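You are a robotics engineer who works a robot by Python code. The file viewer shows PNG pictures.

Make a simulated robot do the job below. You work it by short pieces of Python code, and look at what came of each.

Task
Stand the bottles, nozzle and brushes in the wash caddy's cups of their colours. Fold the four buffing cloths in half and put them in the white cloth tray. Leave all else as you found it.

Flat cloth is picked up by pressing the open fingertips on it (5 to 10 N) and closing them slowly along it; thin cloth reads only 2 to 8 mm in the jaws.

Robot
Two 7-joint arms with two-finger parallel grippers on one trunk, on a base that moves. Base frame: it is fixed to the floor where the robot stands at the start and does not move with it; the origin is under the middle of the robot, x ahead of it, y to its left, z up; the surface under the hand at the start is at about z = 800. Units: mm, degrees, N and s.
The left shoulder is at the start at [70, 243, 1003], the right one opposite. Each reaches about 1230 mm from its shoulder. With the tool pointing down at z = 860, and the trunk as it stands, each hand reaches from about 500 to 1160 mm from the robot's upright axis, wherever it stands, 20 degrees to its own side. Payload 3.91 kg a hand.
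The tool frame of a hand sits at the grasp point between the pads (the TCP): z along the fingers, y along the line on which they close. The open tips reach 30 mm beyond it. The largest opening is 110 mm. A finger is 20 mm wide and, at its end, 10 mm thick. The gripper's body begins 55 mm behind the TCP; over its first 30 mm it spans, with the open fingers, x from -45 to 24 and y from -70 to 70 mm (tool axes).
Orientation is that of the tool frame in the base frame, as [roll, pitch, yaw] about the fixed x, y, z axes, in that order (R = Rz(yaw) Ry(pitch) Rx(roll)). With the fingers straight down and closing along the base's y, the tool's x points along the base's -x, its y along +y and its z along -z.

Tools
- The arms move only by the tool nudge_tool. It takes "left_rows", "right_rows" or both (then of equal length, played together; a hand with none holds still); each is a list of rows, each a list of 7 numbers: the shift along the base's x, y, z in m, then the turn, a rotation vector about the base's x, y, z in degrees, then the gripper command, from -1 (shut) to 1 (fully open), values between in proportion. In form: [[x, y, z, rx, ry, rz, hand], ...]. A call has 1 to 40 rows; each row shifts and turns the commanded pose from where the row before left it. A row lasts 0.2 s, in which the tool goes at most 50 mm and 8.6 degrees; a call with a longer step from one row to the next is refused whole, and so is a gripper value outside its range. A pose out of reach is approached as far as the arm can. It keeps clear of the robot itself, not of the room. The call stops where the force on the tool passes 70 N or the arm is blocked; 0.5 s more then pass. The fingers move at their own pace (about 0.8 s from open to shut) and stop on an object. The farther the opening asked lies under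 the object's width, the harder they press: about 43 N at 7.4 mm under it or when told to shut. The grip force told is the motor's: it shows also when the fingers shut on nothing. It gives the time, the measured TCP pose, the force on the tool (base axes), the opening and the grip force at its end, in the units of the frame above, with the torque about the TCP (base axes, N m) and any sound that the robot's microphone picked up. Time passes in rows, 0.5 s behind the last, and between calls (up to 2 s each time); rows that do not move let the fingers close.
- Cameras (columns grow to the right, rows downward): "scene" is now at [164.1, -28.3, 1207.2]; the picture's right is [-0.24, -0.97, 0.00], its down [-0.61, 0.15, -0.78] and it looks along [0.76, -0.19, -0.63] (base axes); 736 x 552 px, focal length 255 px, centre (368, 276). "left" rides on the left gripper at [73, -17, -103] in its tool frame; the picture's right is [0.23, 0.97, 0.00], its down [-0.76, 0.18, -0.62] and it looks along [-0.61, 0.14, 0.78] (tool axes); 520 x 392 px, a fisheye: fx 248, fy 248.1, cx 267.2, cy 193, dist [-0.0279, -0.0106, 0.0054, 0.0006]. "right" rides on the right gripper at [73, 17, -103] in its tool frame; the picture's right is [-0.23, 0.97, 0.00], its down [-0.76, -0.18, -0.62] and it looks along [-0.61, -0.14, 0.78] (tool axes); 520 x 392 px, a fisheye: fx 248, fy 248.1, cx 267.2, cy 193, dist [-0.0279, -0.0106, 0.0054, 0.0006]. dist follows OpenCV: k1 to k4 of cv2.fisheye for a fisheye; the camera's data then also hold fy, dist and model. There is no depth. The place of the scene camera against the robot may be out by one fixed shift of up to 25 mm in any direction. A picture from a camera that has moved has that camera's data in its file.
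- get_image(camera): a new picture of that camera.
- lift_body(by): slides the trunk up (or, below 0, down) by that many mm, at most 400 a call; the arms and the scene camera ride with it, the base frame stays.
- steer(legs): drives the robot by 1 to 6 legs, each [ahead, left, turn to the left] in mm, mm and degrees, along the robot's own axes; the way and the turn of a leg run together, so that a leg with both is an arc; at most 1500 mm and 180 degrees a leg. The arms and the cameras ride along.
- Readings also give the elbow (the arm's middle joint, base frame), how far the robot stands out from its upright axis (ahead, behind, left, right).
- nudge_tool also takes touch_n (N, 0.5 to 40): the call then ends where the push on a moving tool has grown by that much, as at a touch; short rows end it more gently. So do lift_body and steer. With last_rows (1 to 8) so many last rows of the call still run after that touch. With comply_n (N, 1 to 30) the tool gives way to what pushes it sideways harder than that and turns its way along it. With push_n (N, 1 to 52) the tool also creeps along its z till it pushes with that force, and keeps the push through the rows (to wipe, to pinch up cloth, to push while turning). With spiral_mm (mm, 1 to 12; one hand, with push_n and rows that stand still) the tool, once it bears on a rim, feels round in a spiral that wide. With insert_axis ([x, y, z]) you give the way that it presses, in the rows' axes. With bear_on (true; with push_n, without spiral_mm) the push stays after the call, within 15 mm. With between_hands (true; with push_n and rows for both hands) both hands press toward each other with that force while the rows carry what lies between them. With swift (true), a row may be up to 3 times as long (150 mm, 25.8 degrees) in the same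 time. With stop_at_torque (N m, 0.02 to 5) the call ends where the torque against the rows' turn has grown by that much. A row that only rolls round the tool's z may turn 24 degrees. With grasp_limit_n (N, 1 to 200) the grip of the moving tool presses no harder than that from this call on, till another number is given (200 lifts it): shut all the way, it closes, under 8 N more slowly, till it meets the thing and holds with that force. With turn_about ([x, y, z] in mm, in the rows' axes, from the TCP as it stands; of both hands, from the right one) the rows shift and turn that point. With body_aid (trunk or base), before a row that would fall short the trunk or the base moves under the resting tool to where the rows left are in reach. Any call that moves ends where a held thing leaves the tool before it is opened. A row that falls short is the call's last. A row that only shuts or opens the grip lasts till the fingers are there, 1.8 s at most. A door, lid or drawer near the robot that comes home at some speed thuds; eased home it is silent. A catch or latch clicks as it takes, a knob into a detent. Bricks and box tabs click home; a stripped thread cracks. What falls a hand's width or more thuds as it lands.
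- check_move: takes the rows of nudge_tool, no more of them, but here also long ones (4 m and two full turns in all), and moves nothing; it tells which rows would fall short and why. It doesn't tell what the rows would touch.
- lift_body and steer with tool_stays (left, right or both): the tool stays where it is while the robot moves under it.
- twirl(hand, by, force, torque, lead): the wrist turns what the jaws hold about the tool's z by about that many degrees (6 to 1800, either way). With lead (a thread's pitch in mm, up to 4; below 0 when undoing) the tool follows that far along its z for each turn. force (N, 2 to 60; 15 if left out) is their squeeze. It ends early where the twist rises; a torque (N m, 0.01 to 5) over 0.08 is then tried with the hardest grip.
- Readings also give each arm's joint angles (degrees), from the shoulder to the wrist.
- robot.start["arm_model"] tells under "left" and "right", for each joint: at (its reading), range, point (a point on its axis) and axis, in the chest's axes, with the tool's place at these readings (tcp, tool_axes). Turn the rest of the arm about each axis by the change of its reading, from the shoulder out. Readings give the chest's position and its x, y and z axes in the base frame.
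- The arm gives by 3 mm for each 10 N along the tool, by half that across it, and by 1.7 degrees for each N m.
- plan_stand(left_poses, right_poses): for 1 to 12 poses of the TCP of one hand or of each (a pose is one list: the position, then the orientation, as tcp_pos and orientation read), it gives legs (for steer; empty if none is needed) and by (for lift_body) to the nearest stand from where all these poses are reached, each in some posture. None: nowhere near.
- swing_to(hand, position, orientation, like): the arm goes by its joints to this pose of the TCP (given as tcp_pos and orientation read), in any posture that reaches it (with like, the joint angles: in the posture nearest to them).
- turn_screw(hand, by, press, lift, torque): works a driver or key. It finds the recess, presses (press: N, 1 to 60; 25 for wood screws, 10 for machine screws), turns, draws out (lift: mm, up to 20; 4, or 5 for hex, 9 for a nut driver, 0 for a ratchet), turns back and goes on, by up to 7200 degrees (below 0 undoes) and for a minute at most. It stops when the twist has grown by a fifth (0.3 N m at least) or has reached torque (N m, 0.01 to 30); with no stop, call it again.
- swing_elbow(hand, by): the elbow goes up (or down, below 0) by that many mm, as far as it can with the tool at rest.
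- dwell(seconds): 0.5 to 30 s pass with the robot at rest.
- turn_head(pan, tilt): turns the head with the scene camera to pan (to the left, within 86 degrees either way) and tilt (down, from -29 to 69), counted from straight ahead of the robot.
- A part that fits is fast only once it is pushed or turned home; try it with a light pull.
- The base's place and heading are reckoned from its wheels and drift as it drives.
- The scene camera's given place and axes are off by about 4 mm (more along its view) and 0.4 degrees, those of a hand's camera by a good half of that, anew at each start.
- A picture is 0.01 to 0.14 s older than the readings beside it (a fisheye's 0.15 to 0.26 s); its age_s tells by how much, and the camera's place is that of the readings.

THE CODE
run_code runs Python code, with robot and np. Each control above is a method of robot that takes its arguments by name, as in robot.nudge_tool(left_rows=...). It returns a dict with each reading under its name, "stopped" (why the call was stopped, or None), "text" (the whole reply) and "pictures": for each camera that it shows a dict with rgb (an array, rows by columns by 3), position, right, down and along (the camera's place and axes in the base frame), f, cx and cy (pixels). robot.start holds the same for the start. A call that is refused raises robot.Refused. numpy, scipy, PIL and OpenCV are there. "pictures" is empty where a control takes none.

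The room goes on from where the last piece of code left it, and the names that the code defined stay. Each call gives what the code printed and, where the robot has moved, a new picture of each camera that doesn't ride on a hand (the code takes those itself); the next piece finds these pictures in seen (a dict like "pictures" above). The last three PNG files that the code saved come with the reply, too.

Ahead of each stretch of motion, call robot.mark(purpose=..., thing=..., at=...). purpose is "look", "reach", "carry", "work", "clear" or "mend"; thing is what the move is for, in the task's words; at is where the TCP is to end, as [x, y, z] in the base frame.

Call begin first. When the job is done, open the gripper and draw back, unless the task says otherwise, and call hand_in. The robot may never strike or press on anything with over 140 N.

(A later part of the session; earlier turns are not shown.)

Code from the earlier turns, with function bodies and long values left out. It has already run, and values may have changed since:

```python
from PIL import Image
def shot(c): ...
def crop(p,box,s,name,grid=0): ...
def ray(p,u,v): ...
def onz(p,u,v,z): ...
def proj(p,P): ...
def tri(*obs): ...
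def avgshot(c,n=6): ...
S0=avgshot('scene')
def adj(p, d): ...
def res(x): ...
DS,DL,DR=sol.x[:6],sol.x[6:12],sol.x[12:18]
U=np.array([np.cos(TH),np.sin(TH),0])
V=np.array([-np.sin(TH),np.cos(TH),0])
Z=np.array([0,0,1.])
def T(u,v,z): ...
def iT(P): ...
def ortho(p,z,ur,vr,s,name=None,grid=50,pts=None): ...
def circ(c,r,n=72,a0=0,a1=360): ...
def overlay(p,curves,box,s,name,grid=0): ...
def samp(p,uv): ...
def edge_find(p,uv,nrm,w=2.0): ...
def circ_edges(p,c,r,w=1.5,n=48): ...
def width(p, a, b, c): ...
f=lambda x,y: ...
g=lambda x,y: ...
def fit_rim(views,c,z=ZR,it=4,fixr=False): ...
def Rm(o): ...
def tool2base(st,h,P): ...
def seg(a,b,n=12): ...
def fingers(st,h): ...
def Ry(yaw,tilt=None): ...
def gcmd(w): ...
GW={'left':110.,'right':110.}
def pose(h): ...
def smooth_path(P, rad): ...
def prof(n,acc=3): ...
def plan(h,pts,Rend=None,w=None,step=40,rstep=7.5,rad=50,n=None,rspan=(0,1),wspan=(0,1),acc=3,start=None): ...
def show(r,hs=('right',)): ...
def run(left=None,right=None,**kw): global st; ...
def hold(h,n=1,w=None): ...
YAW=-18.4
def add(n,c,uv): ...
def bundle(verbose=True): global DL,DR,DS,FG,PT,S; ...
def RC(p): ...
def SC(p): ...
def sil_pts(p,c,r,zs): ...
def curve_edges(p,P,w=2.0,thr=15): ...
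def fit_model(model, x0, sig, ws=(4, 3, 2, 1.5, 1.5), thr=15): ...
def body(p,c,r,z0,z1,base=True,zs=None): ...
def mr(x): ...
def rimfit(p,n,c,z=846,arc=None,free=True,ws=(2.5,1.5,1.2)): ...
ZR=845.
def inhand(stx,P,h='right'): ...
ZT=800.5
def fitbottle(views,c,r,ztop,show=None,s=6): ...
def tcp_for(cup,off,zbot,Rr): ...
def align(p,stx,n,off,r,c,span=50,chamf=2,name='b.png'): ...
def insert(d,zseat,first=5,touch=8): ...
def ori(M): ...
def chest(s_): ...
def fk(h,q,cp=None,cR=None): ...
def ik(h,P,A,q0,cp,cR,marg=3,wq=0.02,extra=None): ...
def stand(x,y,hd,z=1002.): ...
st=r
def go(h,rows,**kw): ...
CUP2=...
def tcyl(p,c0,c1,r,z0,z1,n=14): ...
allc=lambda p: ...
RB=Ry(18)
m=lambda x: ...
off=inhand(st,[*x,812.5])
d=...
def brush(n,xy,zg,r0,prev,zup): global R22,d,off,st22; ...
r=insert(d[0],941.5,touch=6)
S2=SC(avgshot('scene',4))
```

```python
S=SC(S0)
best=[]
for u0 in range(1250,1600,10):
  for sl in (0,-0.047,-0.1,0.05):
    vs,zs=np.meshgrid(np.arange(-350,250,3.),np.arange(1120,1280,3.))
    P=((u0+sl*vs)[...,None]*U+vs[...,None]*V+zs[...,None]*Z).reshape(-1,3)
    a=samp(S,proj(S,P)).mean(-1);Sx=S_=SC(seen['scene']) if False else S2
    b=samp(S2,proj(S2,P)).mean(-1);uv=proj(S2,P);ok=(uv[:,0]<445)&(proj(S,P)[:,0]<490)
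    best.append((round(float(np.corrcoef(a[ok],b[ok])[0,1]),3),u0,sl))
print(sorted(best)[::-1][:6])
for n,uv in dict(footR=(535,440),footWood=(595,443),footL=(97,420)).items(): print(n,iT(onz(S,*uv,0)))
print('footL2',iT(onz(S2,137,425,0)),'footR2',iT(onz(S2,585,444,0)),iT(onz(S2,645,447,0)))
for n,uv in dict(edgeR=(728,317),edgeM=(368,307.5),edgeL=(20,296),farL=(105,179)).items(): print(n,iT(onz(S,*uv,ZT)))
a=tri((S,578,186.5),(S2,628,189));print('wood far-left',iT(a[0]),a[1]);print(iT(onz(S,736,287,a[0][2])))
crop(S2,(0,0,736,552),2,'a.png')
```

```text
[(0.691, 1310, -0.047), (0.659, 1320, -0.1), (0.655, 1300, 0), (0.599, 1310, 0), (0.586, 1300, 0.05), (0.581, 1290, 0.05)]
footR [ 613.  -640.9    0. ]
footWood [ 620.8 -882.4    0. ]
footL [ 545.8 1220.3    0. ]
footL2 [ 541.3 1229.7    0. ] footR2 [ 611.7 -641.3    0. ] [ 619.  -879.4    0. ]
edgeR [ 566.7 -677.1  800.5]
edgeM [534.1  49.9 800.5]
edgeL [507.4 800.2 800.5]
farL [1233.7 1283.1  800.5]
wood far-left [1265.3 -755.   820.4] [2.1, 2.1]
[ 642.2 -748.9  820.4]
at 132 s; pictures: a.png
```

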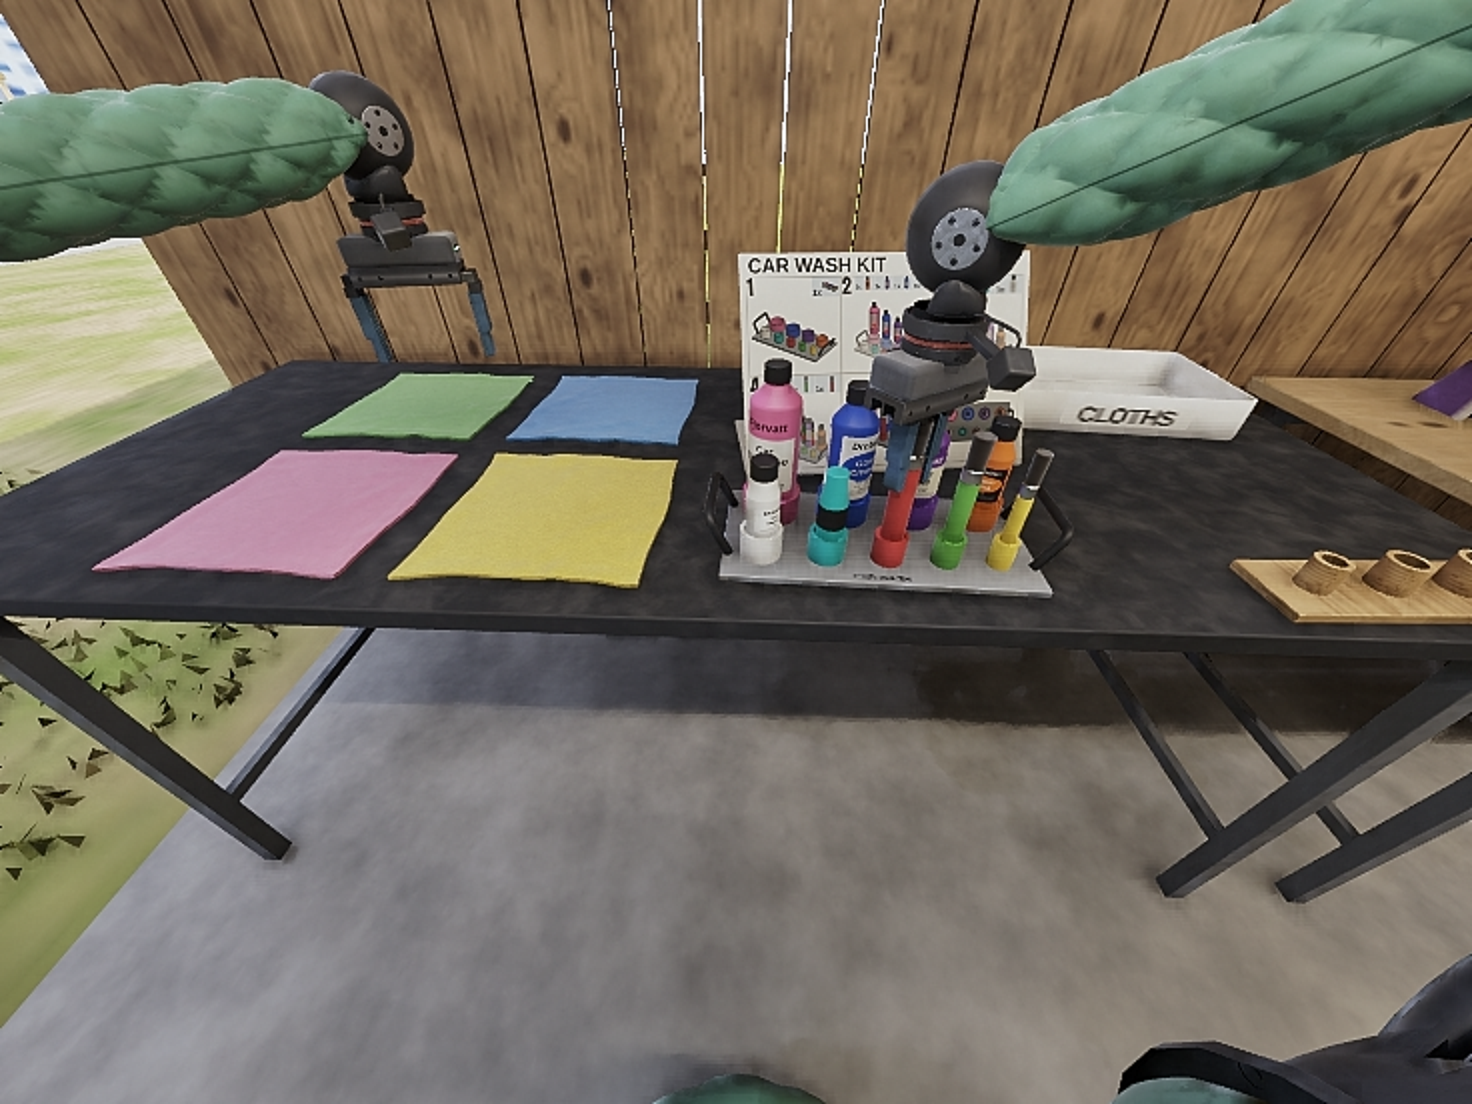

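```python
def standuv(u,v,z,hd=YAW): P=T(u,v,0);return stand(P[0],P[1],hd,z)
RL,RR=Ry(YAW-90),Ry(YAW+90)
card_pts=[T(*(np.array(a)*(1-s)+np.array(b)*s)) for a,b in (((959,282,1065),(1037,-132,1066)),((959,282,1065),(815,257,800)),((959,282,1065),(1006,287,800)),((1037,-132,1066),(887,-157,800)),((1037,-132,1066),(1080,-127,800))) for s in np.linspace(0,1,25)]
cad_pts=[T(715,220,1002),T(715,250,960),T(630,230,930),T(630,85,980),T(715,130,980)]
def segd(P,a,b):
    P=np.array(P);t=np.clip((P-a)@(b-a)/((b-a)@(b-a)),0,1);return np.linalg.norm(P-(a+t[:,None]*(b-a)),axis=1).min()
def clear(h,q,cp,cR):
    P,A,pts,_=fk(h,q,cp,cR);O=card_pts+cad_pts
    return min(segd(O,pts[3],pts[5]),segd(O,pts[1],pts[3]))-58
qn=np.array([85,35,-95,90,100,-70,-40.])
def posture(h,P,A,stn,j3):
    q,e=ik(h,P,A,qn,*stn,wq=.001,extra=lambda q,pts:[(q[2]-j3)*.3]);return q,e
for zc in (1200,1300):
  for nm,stn,u,v in (('yellow',(90,580),707,500),('blue',(200,720),1047,512),('tray-near',(250,-450),1080,-370),('tray-far',(250,-450),1200,-370)):
    s_=standuv(*stn,zc)
    for h,A,dv in (('left',RL,95),('right',RR,-95)):
        o=[]
        for j3 in (-80,-100,-125):
            q,e=posture(h,T(u,v+dv,832),A,s_,j3);o.append(f'e{e:.0f} cl{clear(h,q,*s_):.0f} elb{iT(fk(h,q,*s_)[2][3]).round(0)}')
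        print(zc,nm,h,q.round(0),o)
```

```text
1200 yellow left [ 101.   24. -125.  116.   87.  -58.   -1.] ['e0 cl293 elb[ 589. 1080.  990.]', 'e0 cl293 elb[ 630. 1081. 1116.]', 'e0 cl293 elb[ 660. 1019. 1285.]']
1200 yellow right [ 100.   44. -125.  121.   82.  -62.  -13.] ['e0 cl23 elb[ 502.  -51. 1039.]', 'e0 cl35 elb[ 533.  -51. 1132.]', 'e0 cl61 elb[ 570.  -15. 1258.]']
1200 blue left [  98.    5. -125.   75.  109.  -60.  -28.] ['e0 cl275 elb[ 781. 1031. 1028.]', 'e0 cl275 elb[ 805. 1031. 1132.]', 'e0 cl275 elb[ 810.  978. 1260.]']
1200 blue right [  99.   41. -125.   88.   99.  -62.  -47.] ['e0 cl-12 elb[ 652.  114. 1073.]', 'e0 cl-10 elb[ 670.  114. 1152.]', 'e0 cl4 elb[ 696.  144. 1253.]']
1200 tray-near left [ 100.   32. -125.   91.   99.  -61.  -36.] ['e0 cl-15 elb[ 745.   96. 1052.]', 'e0 cl-8 elb[ 767.   96. 1144.]', 'e0 cl9 elb[ 791.   56. 1262.]']
1200 tray-near right [  99.   18. -125.   86.  103.  -59.  -28.] ['e0 cl278 elb[ 801. -881. 1033.]', 'e0 cl278 elb[ 826. -880. 1138.]', 'e0 cl278 elb[ 842. -829. 1270.]']
1200 tray-far left [  96.   24. -125.   69.  109.  -63.  -51.] ['e0 cl-47 elb[ 795.   17. 1063.]', 'e0 cl-39 elb[ 811.   17. 1142.]', 'e0 cl2 elb[ 828.  -20. 1239.]']
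1200 tray-far right [  95.   11. -125.   63.  112.  -63.  -45.] ['e0 cl310 elb[ 832. -802. 1055.]', 'e0 cl310 elb[ 848. -802. 1137.]', 'e0 cl310 elb[ 858. -762. 1235.]']
1300 yellow left [  91.   24. -125.  111.   78.  -58.   -0.] ['e0 cl293 elb[ 556. 1072. 1026.]', 'e0 cl293 elb[ 615. 1073. 1140.]', 'e0 cl293 elb[ 669. 1012. 1296.]']
1300 yellow right [  90.   42. -125.  116.   74.  -59.  -12.] ['e0 cl40 elb[ 484.  -39. 1082.]', 'e0 cl45 elb[ 529.  -39. 1170.]', 'e0 cl68 elb[ 585.   -1. 1288.]']
1300 blue left [  90.    4. -125.   69.  104.  -58.  -28.] ['e0 cl275 elb[ 760. 1014. 1072.]', 'e0 cl275 elb[ 794. 1014. 1165.]', 'e0 cl275 elb[ 813.  966. 1281.]']
1300 blue right [  91.   39. -125.   83.   96.  -56.  -48.] ['e0 cl-4 elb[ 649.  131. 1124.]', 'e0 cl-3 elb[ 676.  131. 1199.]', 'e0 cl13 elb[ 713.  163. 1294.]']
1300 tray-near left [  92.   30. -125.   86.   95.  -56.  -36.] ['e0 cl-5 elb[ 735.   79. 1099.]', 'e0 cl-0 elb[ 767.   79. 1186.]', 'e0 cl15 elb[ 804.   40. 1296.]']
1300 tray-near right [  91.   16. -125.   81.   98.  -56.  -28.] ['e0 cl278 elb[ 784. -865. 1077.]', 'e0 cl278 elb[ 819. -865. 1174.]', 'e0 cl278 elb[ 849. -815. 1296.]']
1300 tray-far left [  89.   21. -125.   63.  107.  -59.  -52.] ['e0 cl-31 elb[ 788.   -6. 1113.]', 'e0 cl-20 elb[ 811.   -6. 1185.]', 'e0 cl18 elb[ 836.  -40. 1273.]']
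1300 tray-far right [  88.    8. -125.   57.  109.  -60.  -46.] ['e0 cl310 elb[ 819. -779. 1104.]', 'e0 cl310 elb[ 842. -779. 1176.]', 'e0 cl310 elb[ 860. -743. 1263.]']
at 132 s; pictures: none, as the robot has not moved
```

```python
LU,LF=542.,501.
OB=np.array(card_pts+cad_pts)
def elbows(sh,wr,side,angs):
    d=wr-sh;D=np.linalg.norm(d)
    if D>1000: return None
    n=d/D;a=(LU**2-LF**2+D*D)/(2*D);rr=np.sqrt(LU**2-a*a)
    out=np.cross(Z,n)*side;out/=np.linalg.norm(out);up=np.cross(n,out)*side
    return [sh+a*n+rr*(np.cos(t)*out+np.sin(t)*up) for t in np.radians(angs)]
def evalstand(u,v,hd,zc,targets,angs=(0,20,40)):
    cp,cR=standuv(u,v,zc,YAW+hd);cl=[];Dm=0;cross=0
    for (tu,tv,tz) in targets:
        for side,dv in ((1,90),(-1,-90)):
            sh=cp+cR@[61,243*side,0];wr=T(tu,tv+dv,tz+190);E=elbows(sh,wr,side,angs)
            if E is None: return None
            Dm=max(Dm,np.linalg.norm(wr-sh));cl.append([min(segd(OB,e,wr),segd(OB,sh,e))-58 for e in E])
            cross=max(cross,max(-side*(cR.T@(e-sh))[1] for e in E))
    return np.min(cl,0).round(0),round(Dm),round(cross)
for nm,tg_,grid in (('tray',[(1070,-375,835),(1200,-375,860)],[(u,v,hd) for u in (230,290) for v in (-480,-580,-680) for hd in (0,15)]),('blue',[(1047,512,832)],[(u,v,hd) for u in (150,220) for v in (720,820,920) for hd in (0,-15)]),('yellow',[(707,500,832)],[(90,v,hd) for v in (560,680,800) for hd in (0,-15)])):
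    for gq in grid: print(nm,gq,[evalstand(*gq,zc,tg_) for zc in (1300,1450)])
```

```text
tray (230, -480, 0) [(array([ 1., 27., 44.]), 969, 3), None]
tray (230, -480, 15) [(array([30., 38., 53.]), 997, 55), None]
tray (230, -580, 0) [None, None]
tray (230, -580, 15) [(array([43., 50., 62.]), 997, 0), None]
tray (230, -680, 0) [None, None]
tray (230, -680, 15) [None, None]
tray (290, -480, 0) [(array([-17.,  15.,  37.]), 913, 0), (array([20., 28., 47.]), 965, 7)]
tray (290, -480, 15) [(array([ 1., 26., 44.]), 939, 0), (array([33., 39., 53.]), 990, 45)]
tray (290, -580, 0) [(array([-1., 30., 48.]), 947, 49), (array([34., 41., 55.]), 997, 95)]
tray (290, -580, 15) [(array([20., 40., 54.]), 939, 0), (array([47., 51., 62.]), 989, 0)]
tray (290, -680, 0) [(array([24., 46., 60.]), 989, 142), None]
tray (290, -680, 15) [(array([45., 54., 66.]), 949, 0), (array([62., 64., 73.]), 999, 0)]
blue (150, 720, 0) [(array([11., 17., 37.]), 943, 48), (array([29., 35., 50.]), 997, 97)]
blue (150, 720, -15) [(array([29., 32., 45.]), 935, 0), (array([48., 51., 60.]), 990, 0)]
blue (150, 820, 0) [(array([32., 35., 50.]), 985, 140), None]
blue (150, 820, -15) [(array([47., 49., 59.]), 945, 0), (array([65., 66., 73.]), 999, 0)]
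blue (150, 920, 0) [None, None]
blue (150, 920, -15) [(array([67., 67., 74.]), 973, 42), None]
blue (220, 720, 0) [(array([-6.,  3., 32.]), 882, 21), (array([10., 21., 45.]), 940, 60)]
blue (220, 720, -15) [(array([ 8., 14., 36.]), 869, 0), (array([26., 32., 49.]), 928, 0)]
blue (220, 820, 0) [(array([17., 21., 43.]), 927, 108), (array([31., 37., 54.]), 983, 151)]
blue (220, 820, -15) [(array([29., 32., 48.]), 879, 0), (array([44., 48., 60.]), 938, 0)]
blue (220, 920, 0) [(array([41., 42., 57.]), 980, 202), None]
blue (220, 920, -15) [(array([51., 52., 63.]), 919, 20), (array([64., 65., 74.]), 975, 64)]
yellow (90, 560, 0) [(array([39., 64., 97.]), 648, 0), (array([ 61.,  79., 105.]), 725, 0)]
yellow (90, 560, -15) [(array([ 51.,  72., 100.]), 680, 0), (array([ 71.,  86., 107.]), 754, 0)]
yellow (90, 680, 0) [(array([ 65.,  79., 103.]), 696, 0), (array([ 81.,  90., 108.]), 769, 12)]
yellow (90, 680, -15) [(array([ 74.,  86., 107.]), 672, 0), (array([ 89.,  97., 110.]), 747, 0)]
yellow (90, 800, 0) [(array([ 90.,  98., 109.]), 761, 85), (array([100., 105., 111.]), 827, 119)]
yellow (90, 800, -15) [(array([ 93., 102., 111.]), 703, 0), (array([103., 107., 112.]), 774, 0)]
at 132 s; pictures: none, as the robot has not moved
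```

```python
ZC=1352
for nm,tg_,grid in (('tray',[(1070,-375,835),(1200,-375,860)],[(260,-620,18),(270,-640,18),(270,-600,18),(270,-640,22)]),('blue',[(1047,512,832)],[(170,840,-15),(170,840,-18)]),('yellow',[(707,500,832)],[(90,600,0),(90,620,-8)]),('pink',[(695,837,832)],[(90,700,10),(90,837,0)]),('green',[(1035,850,832)],[(160,750,10),(160,850,0)])):
    for gq in grid: print(nm,gq,evalstand(*gq,ZC,tg_))
s_=standuv(90,600,ZC)
qa=np.array(st['right_joint angles']);print('start',iT(fk('right',qa,*s_)[0]))
for j3 in (-70,-90,-110):
    qb,e=posture('right',T(707,410,960),RR,s_,j3);print(qb,e)
    a,b=fk('right',qa,*s_)[0],fk('right',qb,*s_)[0]
    for f in (.25,.5,.75):
        P,A,pts,_=fk('right',qa+(qb-qa)*f,*s_);print('  ',f,iT(P),round(segd([P],a,b)),iT(A[:,2]),iT(pts[3]))
```

```text
tray (260, -620, 18) (array([51., 56., 67.]), 997, 4)
tray (270, -640, 18) (array([52., 57., 68.]), 990, 0)
tray (270, -600, 18) (array([46., 52., 63.]), 986, 2)
tray (270, -640, 22) None
blue (170, 840, -15) (array([50., 52., 62.]), 946, 0)
blue (170, 840, -18) (array([54., 55., 64.]), 959, 0)
yellow (90, 600, 0) (array([ 54.,  73., 101.]), 686, 0)
yellow (90, 620, -8) (array([ 62.,  78., 103.]), 669, 0)
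pink (90, 700, 10) (array([123., 241., 337.]), 665, 0)
pink (90, 837, 0) (array([172., 253., 351.]), 647, 0)
green (160, 750, 10) (array([173., 212., 276.]), 911, 0)
green (160, 850, 0) (array([204., 253., 302.]), 883, 0)
start [ 644.9  291.5 1303.7]
[ 52.4  49.4 -70.  120.1  65.2 -93.3 -24.3] 2.316732652692399e-05
   0.25 [ 630.9  120.5 1247.9] 180 [ 0.1  0.  -1. ] [ 204.5 -146.9 1547.9]
   0.5 [ 627.9   98.2 1114.4] 247 [ 0.   0.1 -1. ] [ 196.8 -183.6 1355.1]
   0.75 [ 667.1  220.1 1000.1] 168 [-0.   0.1 -1. ] [ 302.1 -141.8 1196. ]
[ 69.   51.3 -90.  120.1  70.9 -82.6 -20. ] 2.1882416175655544e-05
   0.25 [ 627.   113.5 1246.7] 188 [ 0.1  0.1 -1. ] [ 190.2 -146.5 1551.7]
   0.5 [ 628.3  107.8 1107.7] 240 [ 0.   0.2 -1. ] [ 192.3 -183.8 1361.8]
   0.75 [671.2 246.9 999.5] 143 [-0.   0.2 -1. ] [ 322.6 -145.  1229.2]
[  85.7   49.4 -110.   120.1   75.9  -71.5  -16.6] 2.26431757932207e-05
   0.25 [ 624.   108.4 1241.4] 195 [ 0.1  0.1 -1. ] [ 176.2 -149.2 1546.1]
   0.5 [ 633.3  130.1 1095.1] 223 [ 0.1  0.3 -0.9] [ 195.3 -183.7 1352.4]
   0.75 [676.6 291.3 996.5] 102 [-0.   0.3 -0.9] [ 354.8 -138.6 1251.3]
at 132 s; pictures: none, as the robot has not moved
```

```python
def leg_to(u,v,hd):
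    x,y,h=st['robot x, y, heading'];P=T(u,v,0)[:2]-[x,y];h0=np.radians(h);th=np.radians(YAW+hd-h)
    d=np.array([[np.cos(h0),np.sin(h0)],[-np.sin(h0),np.cos(h0)]])@P
    Vm=np.eye(2) if abs(th)<1e-4 else np.array([[np.sin(th),-(1-np.cos(th))],[1-np.cos(th),np.sin(th)]])/th
    a=np.linalg.solve(Vm,d);return [float(a[0]),float(a[1]),float(np.degrees(th))]
def where(): x,y,h=st['robot x, y, heading'];print('base uv',iT([x,y,0])[:2],'hd',round(h-YAW,1),{k:(iT(st[k+'_tcp_pos']).round(0).tolist(),'elb',iT(st[k+'_elbow']).round(0).tolist(),st[k+'_joint angles']) for k in('left','right')})
robot.mark(purpose='clear',thing='red brush',at=[623,-121,1291])
r=run(right=hold('right',2,48))
r=robot.lift_body(by=350,tool_stays='left');st=r;show(r,('left','right'))
robot.mark(purpose='reach',thing='yellow buffing cloth',at=T(707,410,832).tolist())
lg=leg_to(90,600,0);print(lg)
r=robot.steer(legs=[lg]);st=r;show(r,('left','right'));where()
S3=SC(avgshot('scene',4));ortho(S3,804,(480,1320),(150,1150),1.3,'a.png',50)
```

```text
right t 132.7 pos [622.7, -120.7, 941.0] ori [-180.0, 0.0, -162.1] F [0.4, 0.0, -0.3] Tq [0.0, 0.06, -0.01] w 48.1 0.0 elb [293.0, -449.0, 1336.0]
left t 138.6 pos [950.5, 362.7, 1001.4] ori [179.8, -0.1, 179.9] F [0.5, 0.5, -0.1] Tq [-0.06, 0.08, 0.0] w 109.9 0.1 elb [597.0, 709.0, 1319.0]
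right t 138.6 pos [623.5, -121.0, 1290.6] ori [-180.0, 0.0, -162.1] F [0.2, 0.2, -0.2] Tq [-0.03, 0.03, 0.0] w 48.1 0.1 elb [290.9, -449.0, 1686.0]
[153.96209213928626, 384.0638236668867, -18.299999999999997]
left t 141.8 pos [1171.4, 420.9, 1000.9] ori [179.9, -0.2, 161.8] F [0.4, 0.2, 0.0] Tq [-0.02, 0.05, 0.01] w 109.9 0.0 elb [943.0, 859.0, 1319.0]
right t 141.8 pos [710.2, 63.1, 1290.6] ori [-179.9, -0.1, 179.8] F [0.2, 0.2, 0.1] Tq [-0.04, 0.04, 0.01] w 48.1 0.0 elb [291.0, -145.0, 1687.0]
base uv [ 87.9 588.1] hd 0.3 {'left': ([979.0, 769.0, 1001.0], 'elb', [624.0, 1113.0, 1319.0], [86.9, 34.7, -101.7, 83.8, 88.5, -76.1, 49.6]), 'right': ([654.0, 284.0, 1291.0], 'elb', [322.0, -46.0, 1687.0], [-20.2, 131.6, 23.6, 130.8, 119.3, -64.1, 32.2])}
at 142 s; pictures: scene, a.png
```

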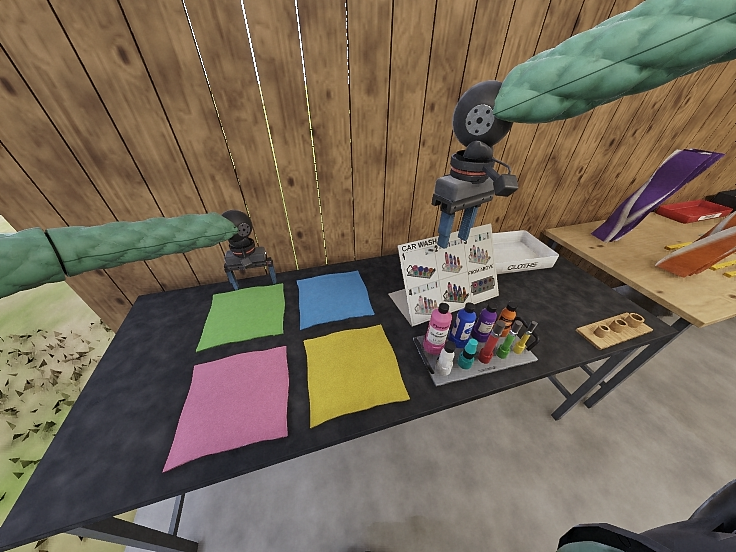

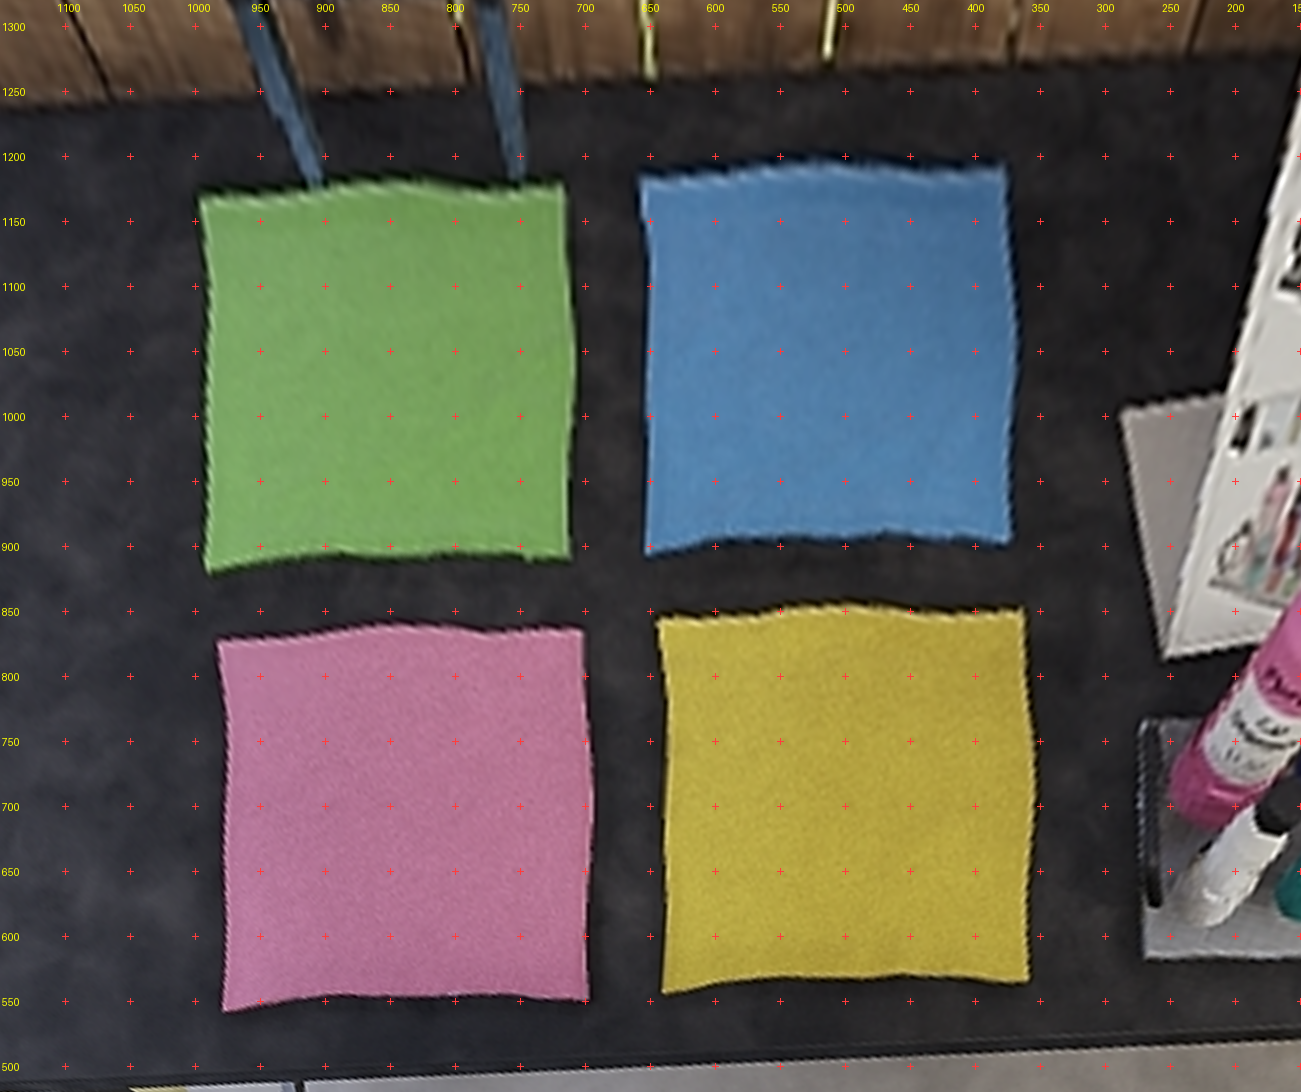

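```python
s_=chest(st)
Pt=T(700,405,1130)
qb,e=posture('right',Pt,RR,s_,-100);print(qb,e)
robot.mark(purpose='reach',thing='yellow buffing cloth',at=T(709,410,832).tolist())
try:
    r=robot.swing_to(hand='right',position=Pt.tolist(),orientation=ori(RR),like=qb.tolist());st=r;show(r,('left','right'));where()
except robot.Refused as ex: print('refused',ex)
```

```text
[  95.3   52.9 -100.   126.2   89.1  -83.4  -16.8] 1.6646521723002212e-05
left t 149.7 pos [1170.3, 420.5, 1001.5] ori [179.9, -0.1, 161.7] F [0.7, 0.2, 0.0] Tq [-0.03, 0.1, 0.01] w 109.9 0.0 elb [942.0, 860.0, 1318.0]
right t 149.7 pos [791.9, 163.0, 1130.4] ori [179.8, 0.0, -108.6] F [0.4, -0.1, -0.3] Tq [0.01, 0.06, 0.0] w 48.1 0.2 elb [468.0, -222.0, 1368.0]
base uv [ 87.8 588. ] hd 0.2 {'left': ([978.0, 768.0, 1002.0], 'elb', [622.0, 1113.0, 1318.0], [87.0, 34.9, -101.6, 84.2, 88.4, -76.3, 49.8]), 'right': ([700.0, 405.0, 1130.0], 'elb', [514.0, -63.0, 1368.0], [93.6, 53.3, -97.0, 127.3, 88.8, -85.4, -15.7])}
at 150 s; pictures: scene
```

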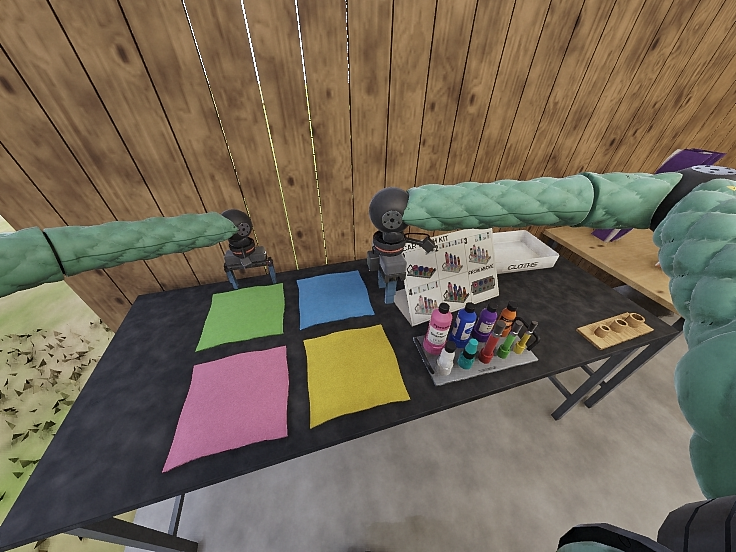

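```python
from scipy import ndimage as ndi
def cloth_geom(p,seed,z=803.5,half=200,name=None):
    ur=(seed[0]-half,seed[0]+half);vr=(seed[1]-half,seed[1]+half)
    im=ortho(p,z,ur,vr,1.0).astype(float);ref=np.median(im[half-40:half+40,half-40:half+40].reshape(-1,3),0)
    bg=np.array([42,42,46.]);dv=ref-bg;t=(im-bg)@dv/(dv@dv);perp=np.linalg.norm(im-bg-t[...,None]*dv,axis=-1)
    m=(t>.45)&(perp<45);m=ndi.binary_opening(m,iterations=2);lab,_=ndi.label(m);m=ndi.binary_fill_holes(lab==lab[half,half])
    ii,jj=np.nonzero(m);uu=ur[1]-ii;vv=vr[1]-jj;c=np.array([uu.mean(),vv.mean()])
    cols=np.arange(int(c[1])-120,int(c[1])+121,10);mid=[(uu[np.abs(vv-v)<3].min()+uu[np.abs(vv-v)<3].max())/2 for v in cols]
    sl=np.polyfit(cols-c[1],mid,1)
    Ls=np.mean([np.ptp(uu[np.abs(vv-v)<3]) for v in cols])
    print('centre',c,'midline u',round(sl[1],1),'angle',round(-np.degrees(np.arctan(sl[0])),1),'depth',round(Ls),'area/depth',round(m.sum()/Ls))
    if name: Image.fromarray((im*(.5+.5*m[...,None])).astype(np.uint8)).resize((800,800)).save(name)
    return np.array([sl[1],c[1]]),-np.degrees(np.arctan(sl[0]))
CL={n:cloth_geom(S3,s) for n,s in dict(yellow=(707,500),pink=(695,837),blue=(1047,512),green=(1035,850)).items()}
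HS=92
def pair(c,ang,z,hs=None,tilt=0):
    hs=HS if hs is None else hs
    a=np.radians(ang);e=np.array([-np.sin(a),np.cos(a)]);ax=T(*e,0)
    out={}
    for h,s in (('left',1),('right',-1)):
        out[h]=(T(*(np.array(c)+s*hs*e),z),Ry(YAW+ang-90*s,-tilt*ax))
    return out
def plan2(pl,pr,Al,Ar,w=None,**kw):
    n=max(len(plan('left',pl,Al,**kw)),len(plan('right',pr,Ar,**kw)))
    a,b=plan('left',pl,Al,n=n,**kw),plan('right',pr,Ar,n=n,**kw)
    if w is not None:
        for rows in (a,b):
            for i,x in enumerate(rows):
                if i>=min(2,n-1): x[6]=gcmd(w)
    return a,b
def go2(a,b,**kw):
    t=robot.check_move(left_rows=a,right_rows=b)['text']
    if 'every row is in reach' not in t: print('NOT RUN:',t);return None
    r=run(left=a,right=b,**kw);where();return r
c,ang=CL['yellow'];PP=pair(c,ang,848)
a,b=plan2([PP['left'][0]+[0,0,70],PP['left'][0]],[PP['right'][0]+[0,0,70],PP['right'][0]],PP['left'][1],PP['right'][1],w=50,step=40,rspan=(0,.85))
r=go2(a,b,grasp_limit_n=200)
L1=adj(avgshot('left',2),DL);R1_=RC(avgshot('right',2))
crop(L1,(0,0,520,392),2,'a.png');crop(R1_,(0,0,520,392),2,'b.png')
```

```text
centre [707.6 498.7] midline u 708.7 angle 0.9 depth 281 area/depth 278
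centre [694.2 837.8] midline u 694.7 angle 1.2 depth 282 area/depth 280
centre [1048.1  513.1] midline u 1048.7 angle 0.9 depth 283 area/depth 281
centre [1034.   852.1] midline u 1034.4 angle 1.2 depth 283 area/depth 280
left t 153.9 pos [857.5, 338.2, 849.6] ori [-179.9, -0.1, 72.5] F [0.4, 0.1, 0.1] Tq [0.0, 0.05, 0.0] w 50.3 0.0 elb [944.0, 792.0, 1245.0]
right t 153.9 pos [802.9, 161.9, 847.6] ori [-179.8, -0.1, -107.6] F [0.4, 0.0, -0.2] Tq [-0.01, 0.06, 0.01] w 51.1 0.1 elb [503.0, -193.0, 1236.0]
base uv [ 87.8 588. ] hd 0.2 {'left': ([707.0, 592.0, 850.0], 'elb', [646.0, 1049.0, 1245.0], [79.4, 27.0, -112.7, 109.4, 70.2, -67.9, -1.0]), 'right': ([711.0, 407.0, 848.0], 'elb', [538.0, -24.0, 1236.0], [74.6, 47.3, -107.5, 115.0, 66.2, -69.1, -16.8])}
at 154 s; pictures: scene, a.png, b.png
```

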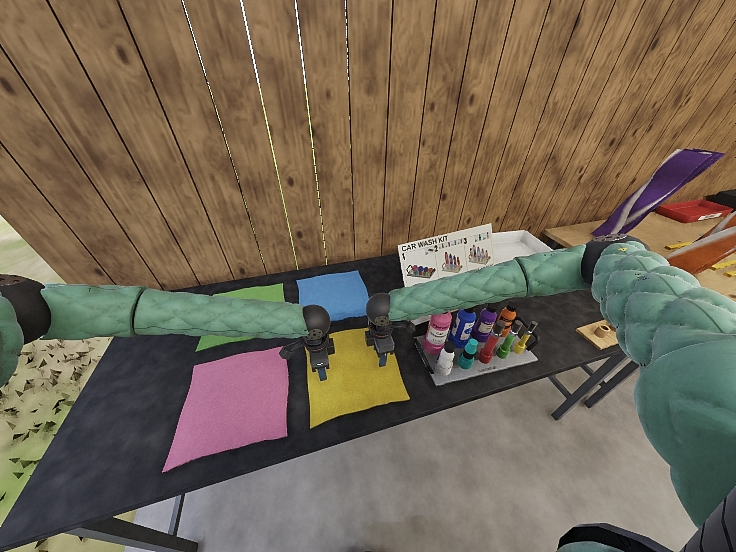

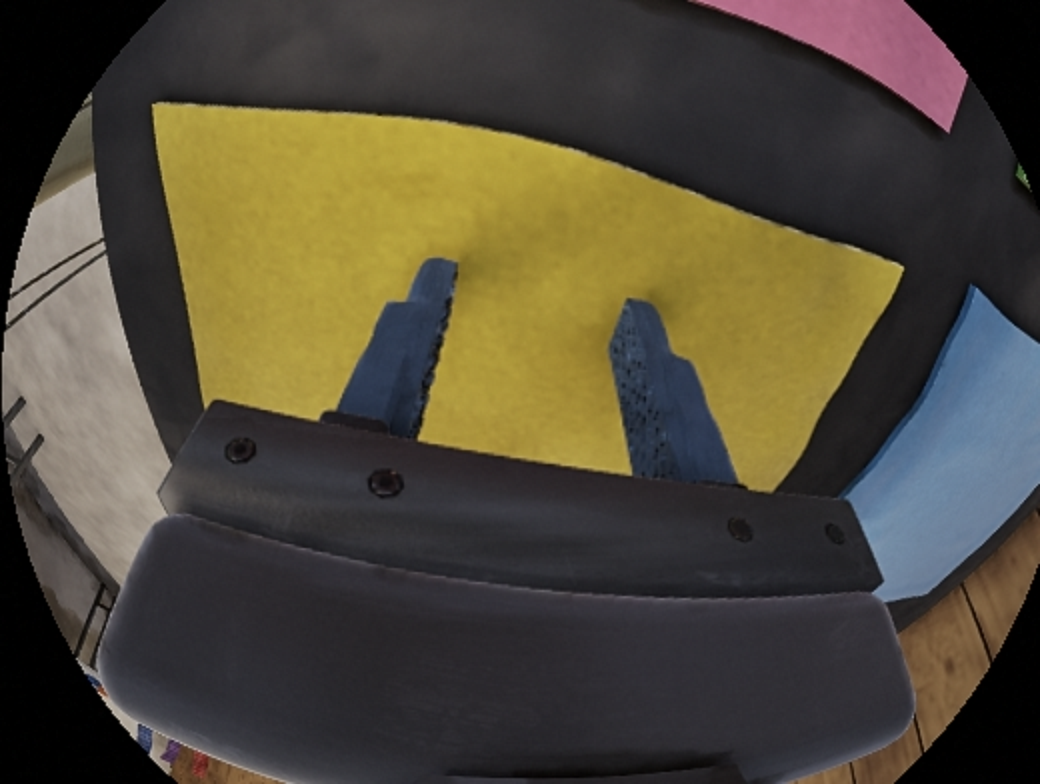

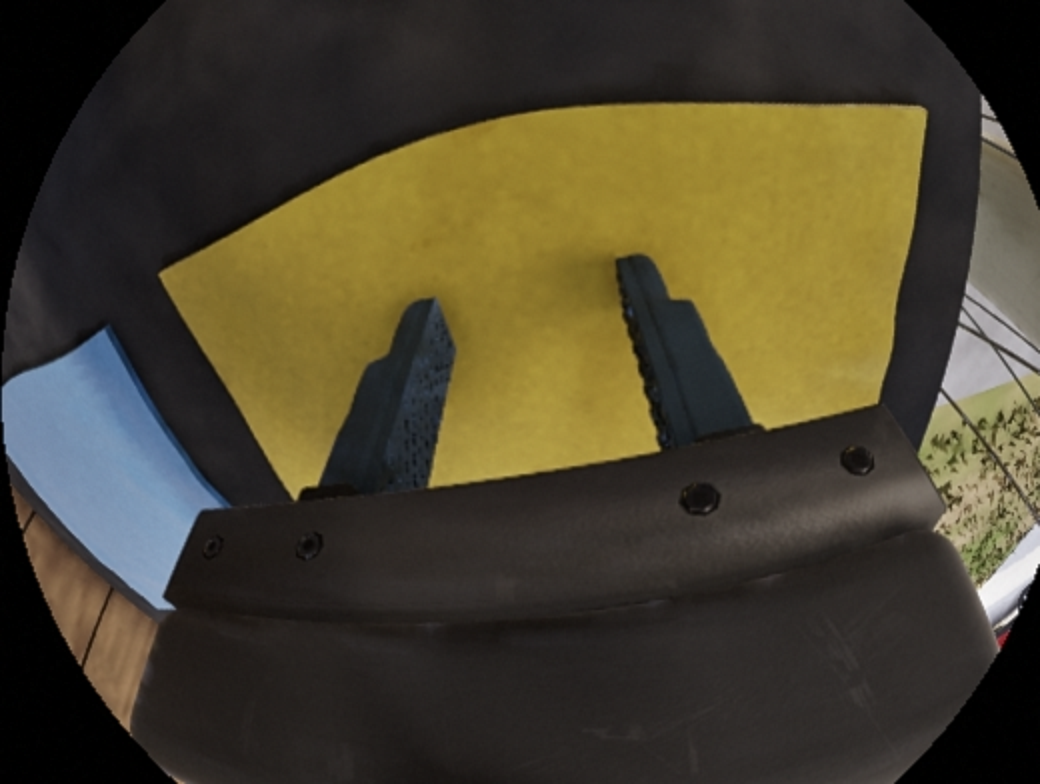

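```python
for p,cs in ((L1,((153,102),(904,267))),(R1_,((927,108),(158,274)))):
    P=[iT(onz(p,x/2-.5,y/2-.5,803.5)) for x,y in cs];print(P,(P[0]+P[1])/2)
def pinch(PP,w0=50,F=7):
    rows={}
    for h in('left','right'):
        p0,_=pose(h);dl=(np.array([*PP[h][0][:2],836])-p0)/1000
        rows[h]=[[*(dl/2),0,0,0,gcmd(w0)]]*2
    run(left=rows['left'],right=rows['right'])
    ws=list(np.arange(w0-4,12,-4.))
    rr=hold('left',4,w0)+[[0,0,0,0,0,0,gcmd(w)] for w in ws]+hold('left',2,0)
    return run(left=rr,right=rr,push_n=F)
robot.mark(purpose='work',thing='yellow buffing cloth',at=T(c[0],c[1],832).tolist())
r=pinch(pair(c-[1,0],ang,836))
L2=adj(avgshot('left',2),DL);R2_=RC(avgshot('right',2))
crop(L2,(0,0,520,392),2,'a.png');crop(R2_,(0,0,520,392),2,'b.png')
crop(shot('scene'),(260,280,460,450),6,'c.png')
```

```text
[array([552.2, 642.4, 803.5]), array([842.6, 645.6, 803.5])] [697.4 644.  803.5]
[array([562.1, 359. , 803.5]), array([851.2, 362.4, 803.5])] [706.6 360.7 803.5]
left t 154.7 pos [856.5, 337.1, 835.7] ori [-179.9, -0.1, 72.5] F [0.6, 0.1, 0.2] Tq [0.0, 0.07, 0.0] w 50.3 0.1 elb [942.0, 789.0, 1236.0]
right t 154.7 pos [800.9, 161.6, 835.9] ori [-179.8, -0.1, -107.6] F [0.3, 0.0, -0.3] Tq [-0.01, 0.04, 0.01] w 51.1 0.0 elb [502.0, -192.0, 1230.0]
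left t 157.5 pos [857.1, 337.3, 834.2] ori [-179.9, 0.0, 72.4] F [-0.4, -0.4, 2.4] Tq [-0.06, 0.12, -0.01] w 32.6 0.5 elb [942.0, 789.0, 1234.0]
right t 157.5 pos [801.0, 161.9, 834.4] ori [-179.6, 0.1, -107.3] F [0.5, 1.3, 1.9] Tq [0.04, 0.06, -0.01] w 33.7 0.8 elb [502.0, -190.9, 1228.0]
STOPPED stopped in row 8 (left hand): the held thing left the tool; the commanded pose is now the measured one
at 158 s; pictures: scene, a.png, b.png, c.png
```

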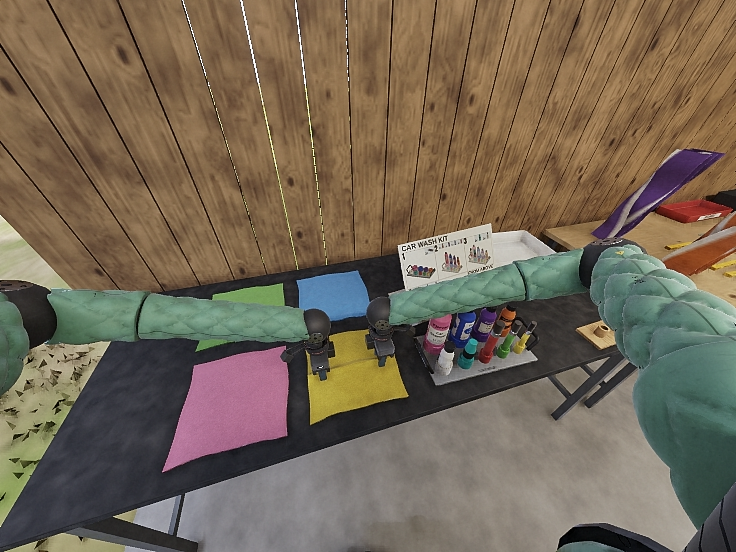

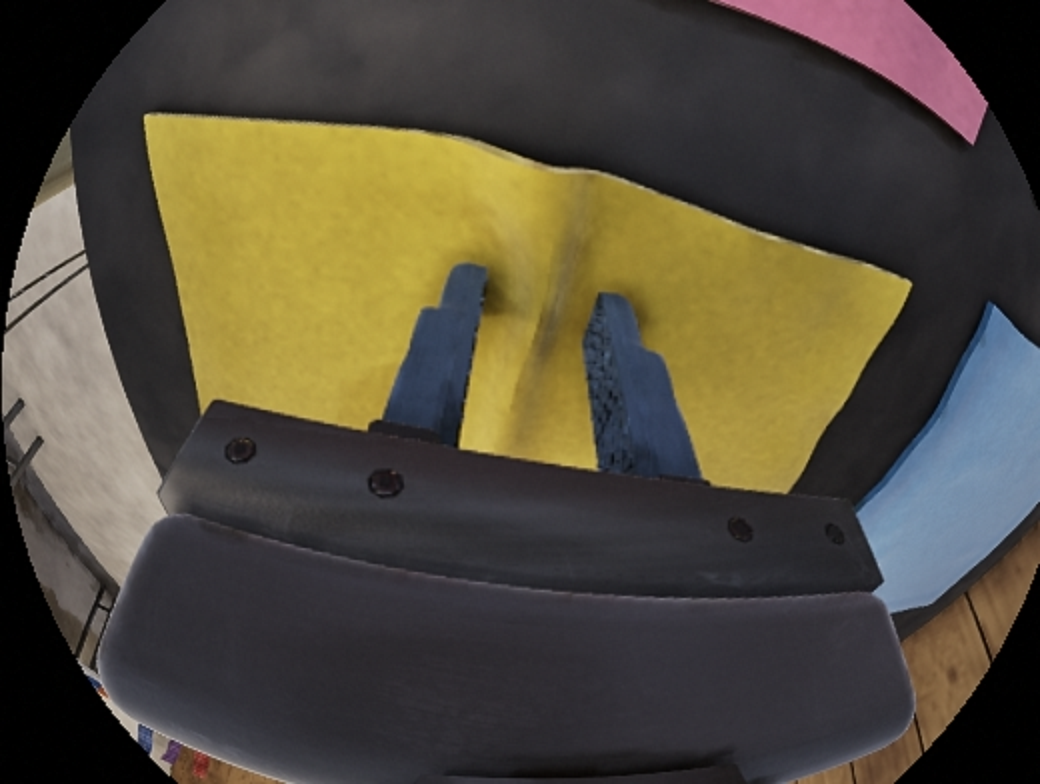

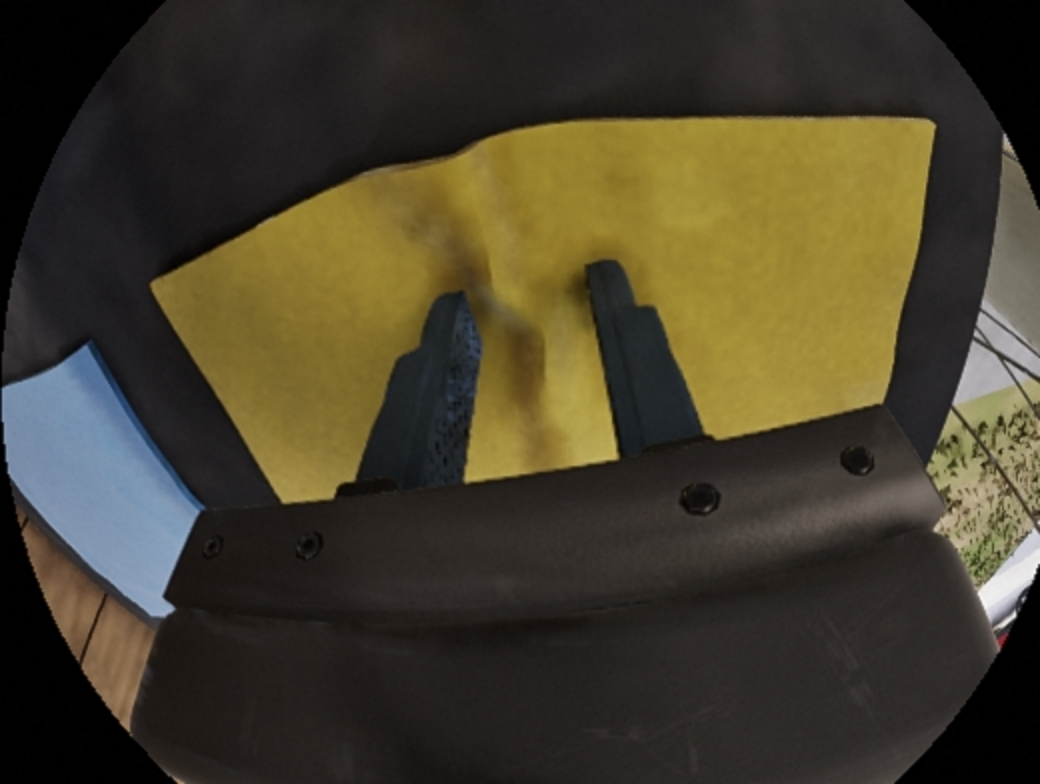

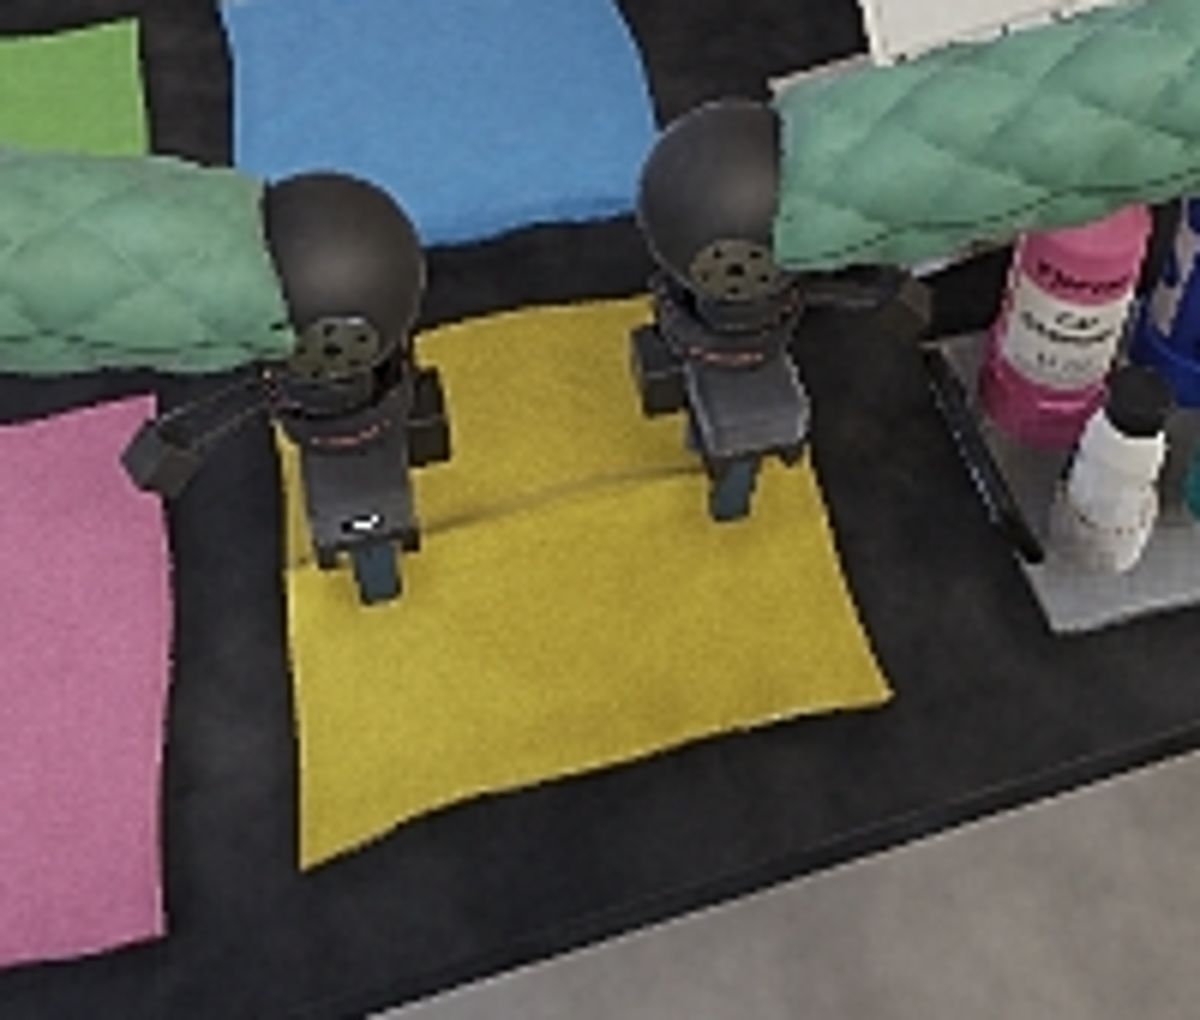

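```python
rr=hold('left',2,34)+[[0,0,0,0,0,0,gcmd(w)] for w in (27,20,13)]+hold('left',2,0)
r=run(left=rr,right=rr,push_n=7)
L2=adj(avgshot('left',2),DL);R2_=RC(avgshot('right',2))
crop(L2,(0,0,520,392),2,'a.png');crop(R2_,(0,0,520,392),2,'b.png')
crop(shot('scene'),(260,280,460,450),6,'c.png')
```

```text
left t 164.3 pos [856.8, 337.0, 833.7] ori [179.8, 0.1, 72.3] F [-1.3, 0.2, 6.6] Tq [-0.03, 0.13, 0.0] w 4.1 43.0 elb [941.0, 789.0, 1233.0]
right t 164.3 pos [801.4, 161.8, 833.7] ori [-180.0, 0.1, -107.3] F [1.5, 2.0, 6.9] Tq [0.04, 0.06, 0.05] w 5.2 10.1 elb [503.0, -191.0, 1227.0]
at 164 s; pictures: scene, a.png, b.png, c.png
```

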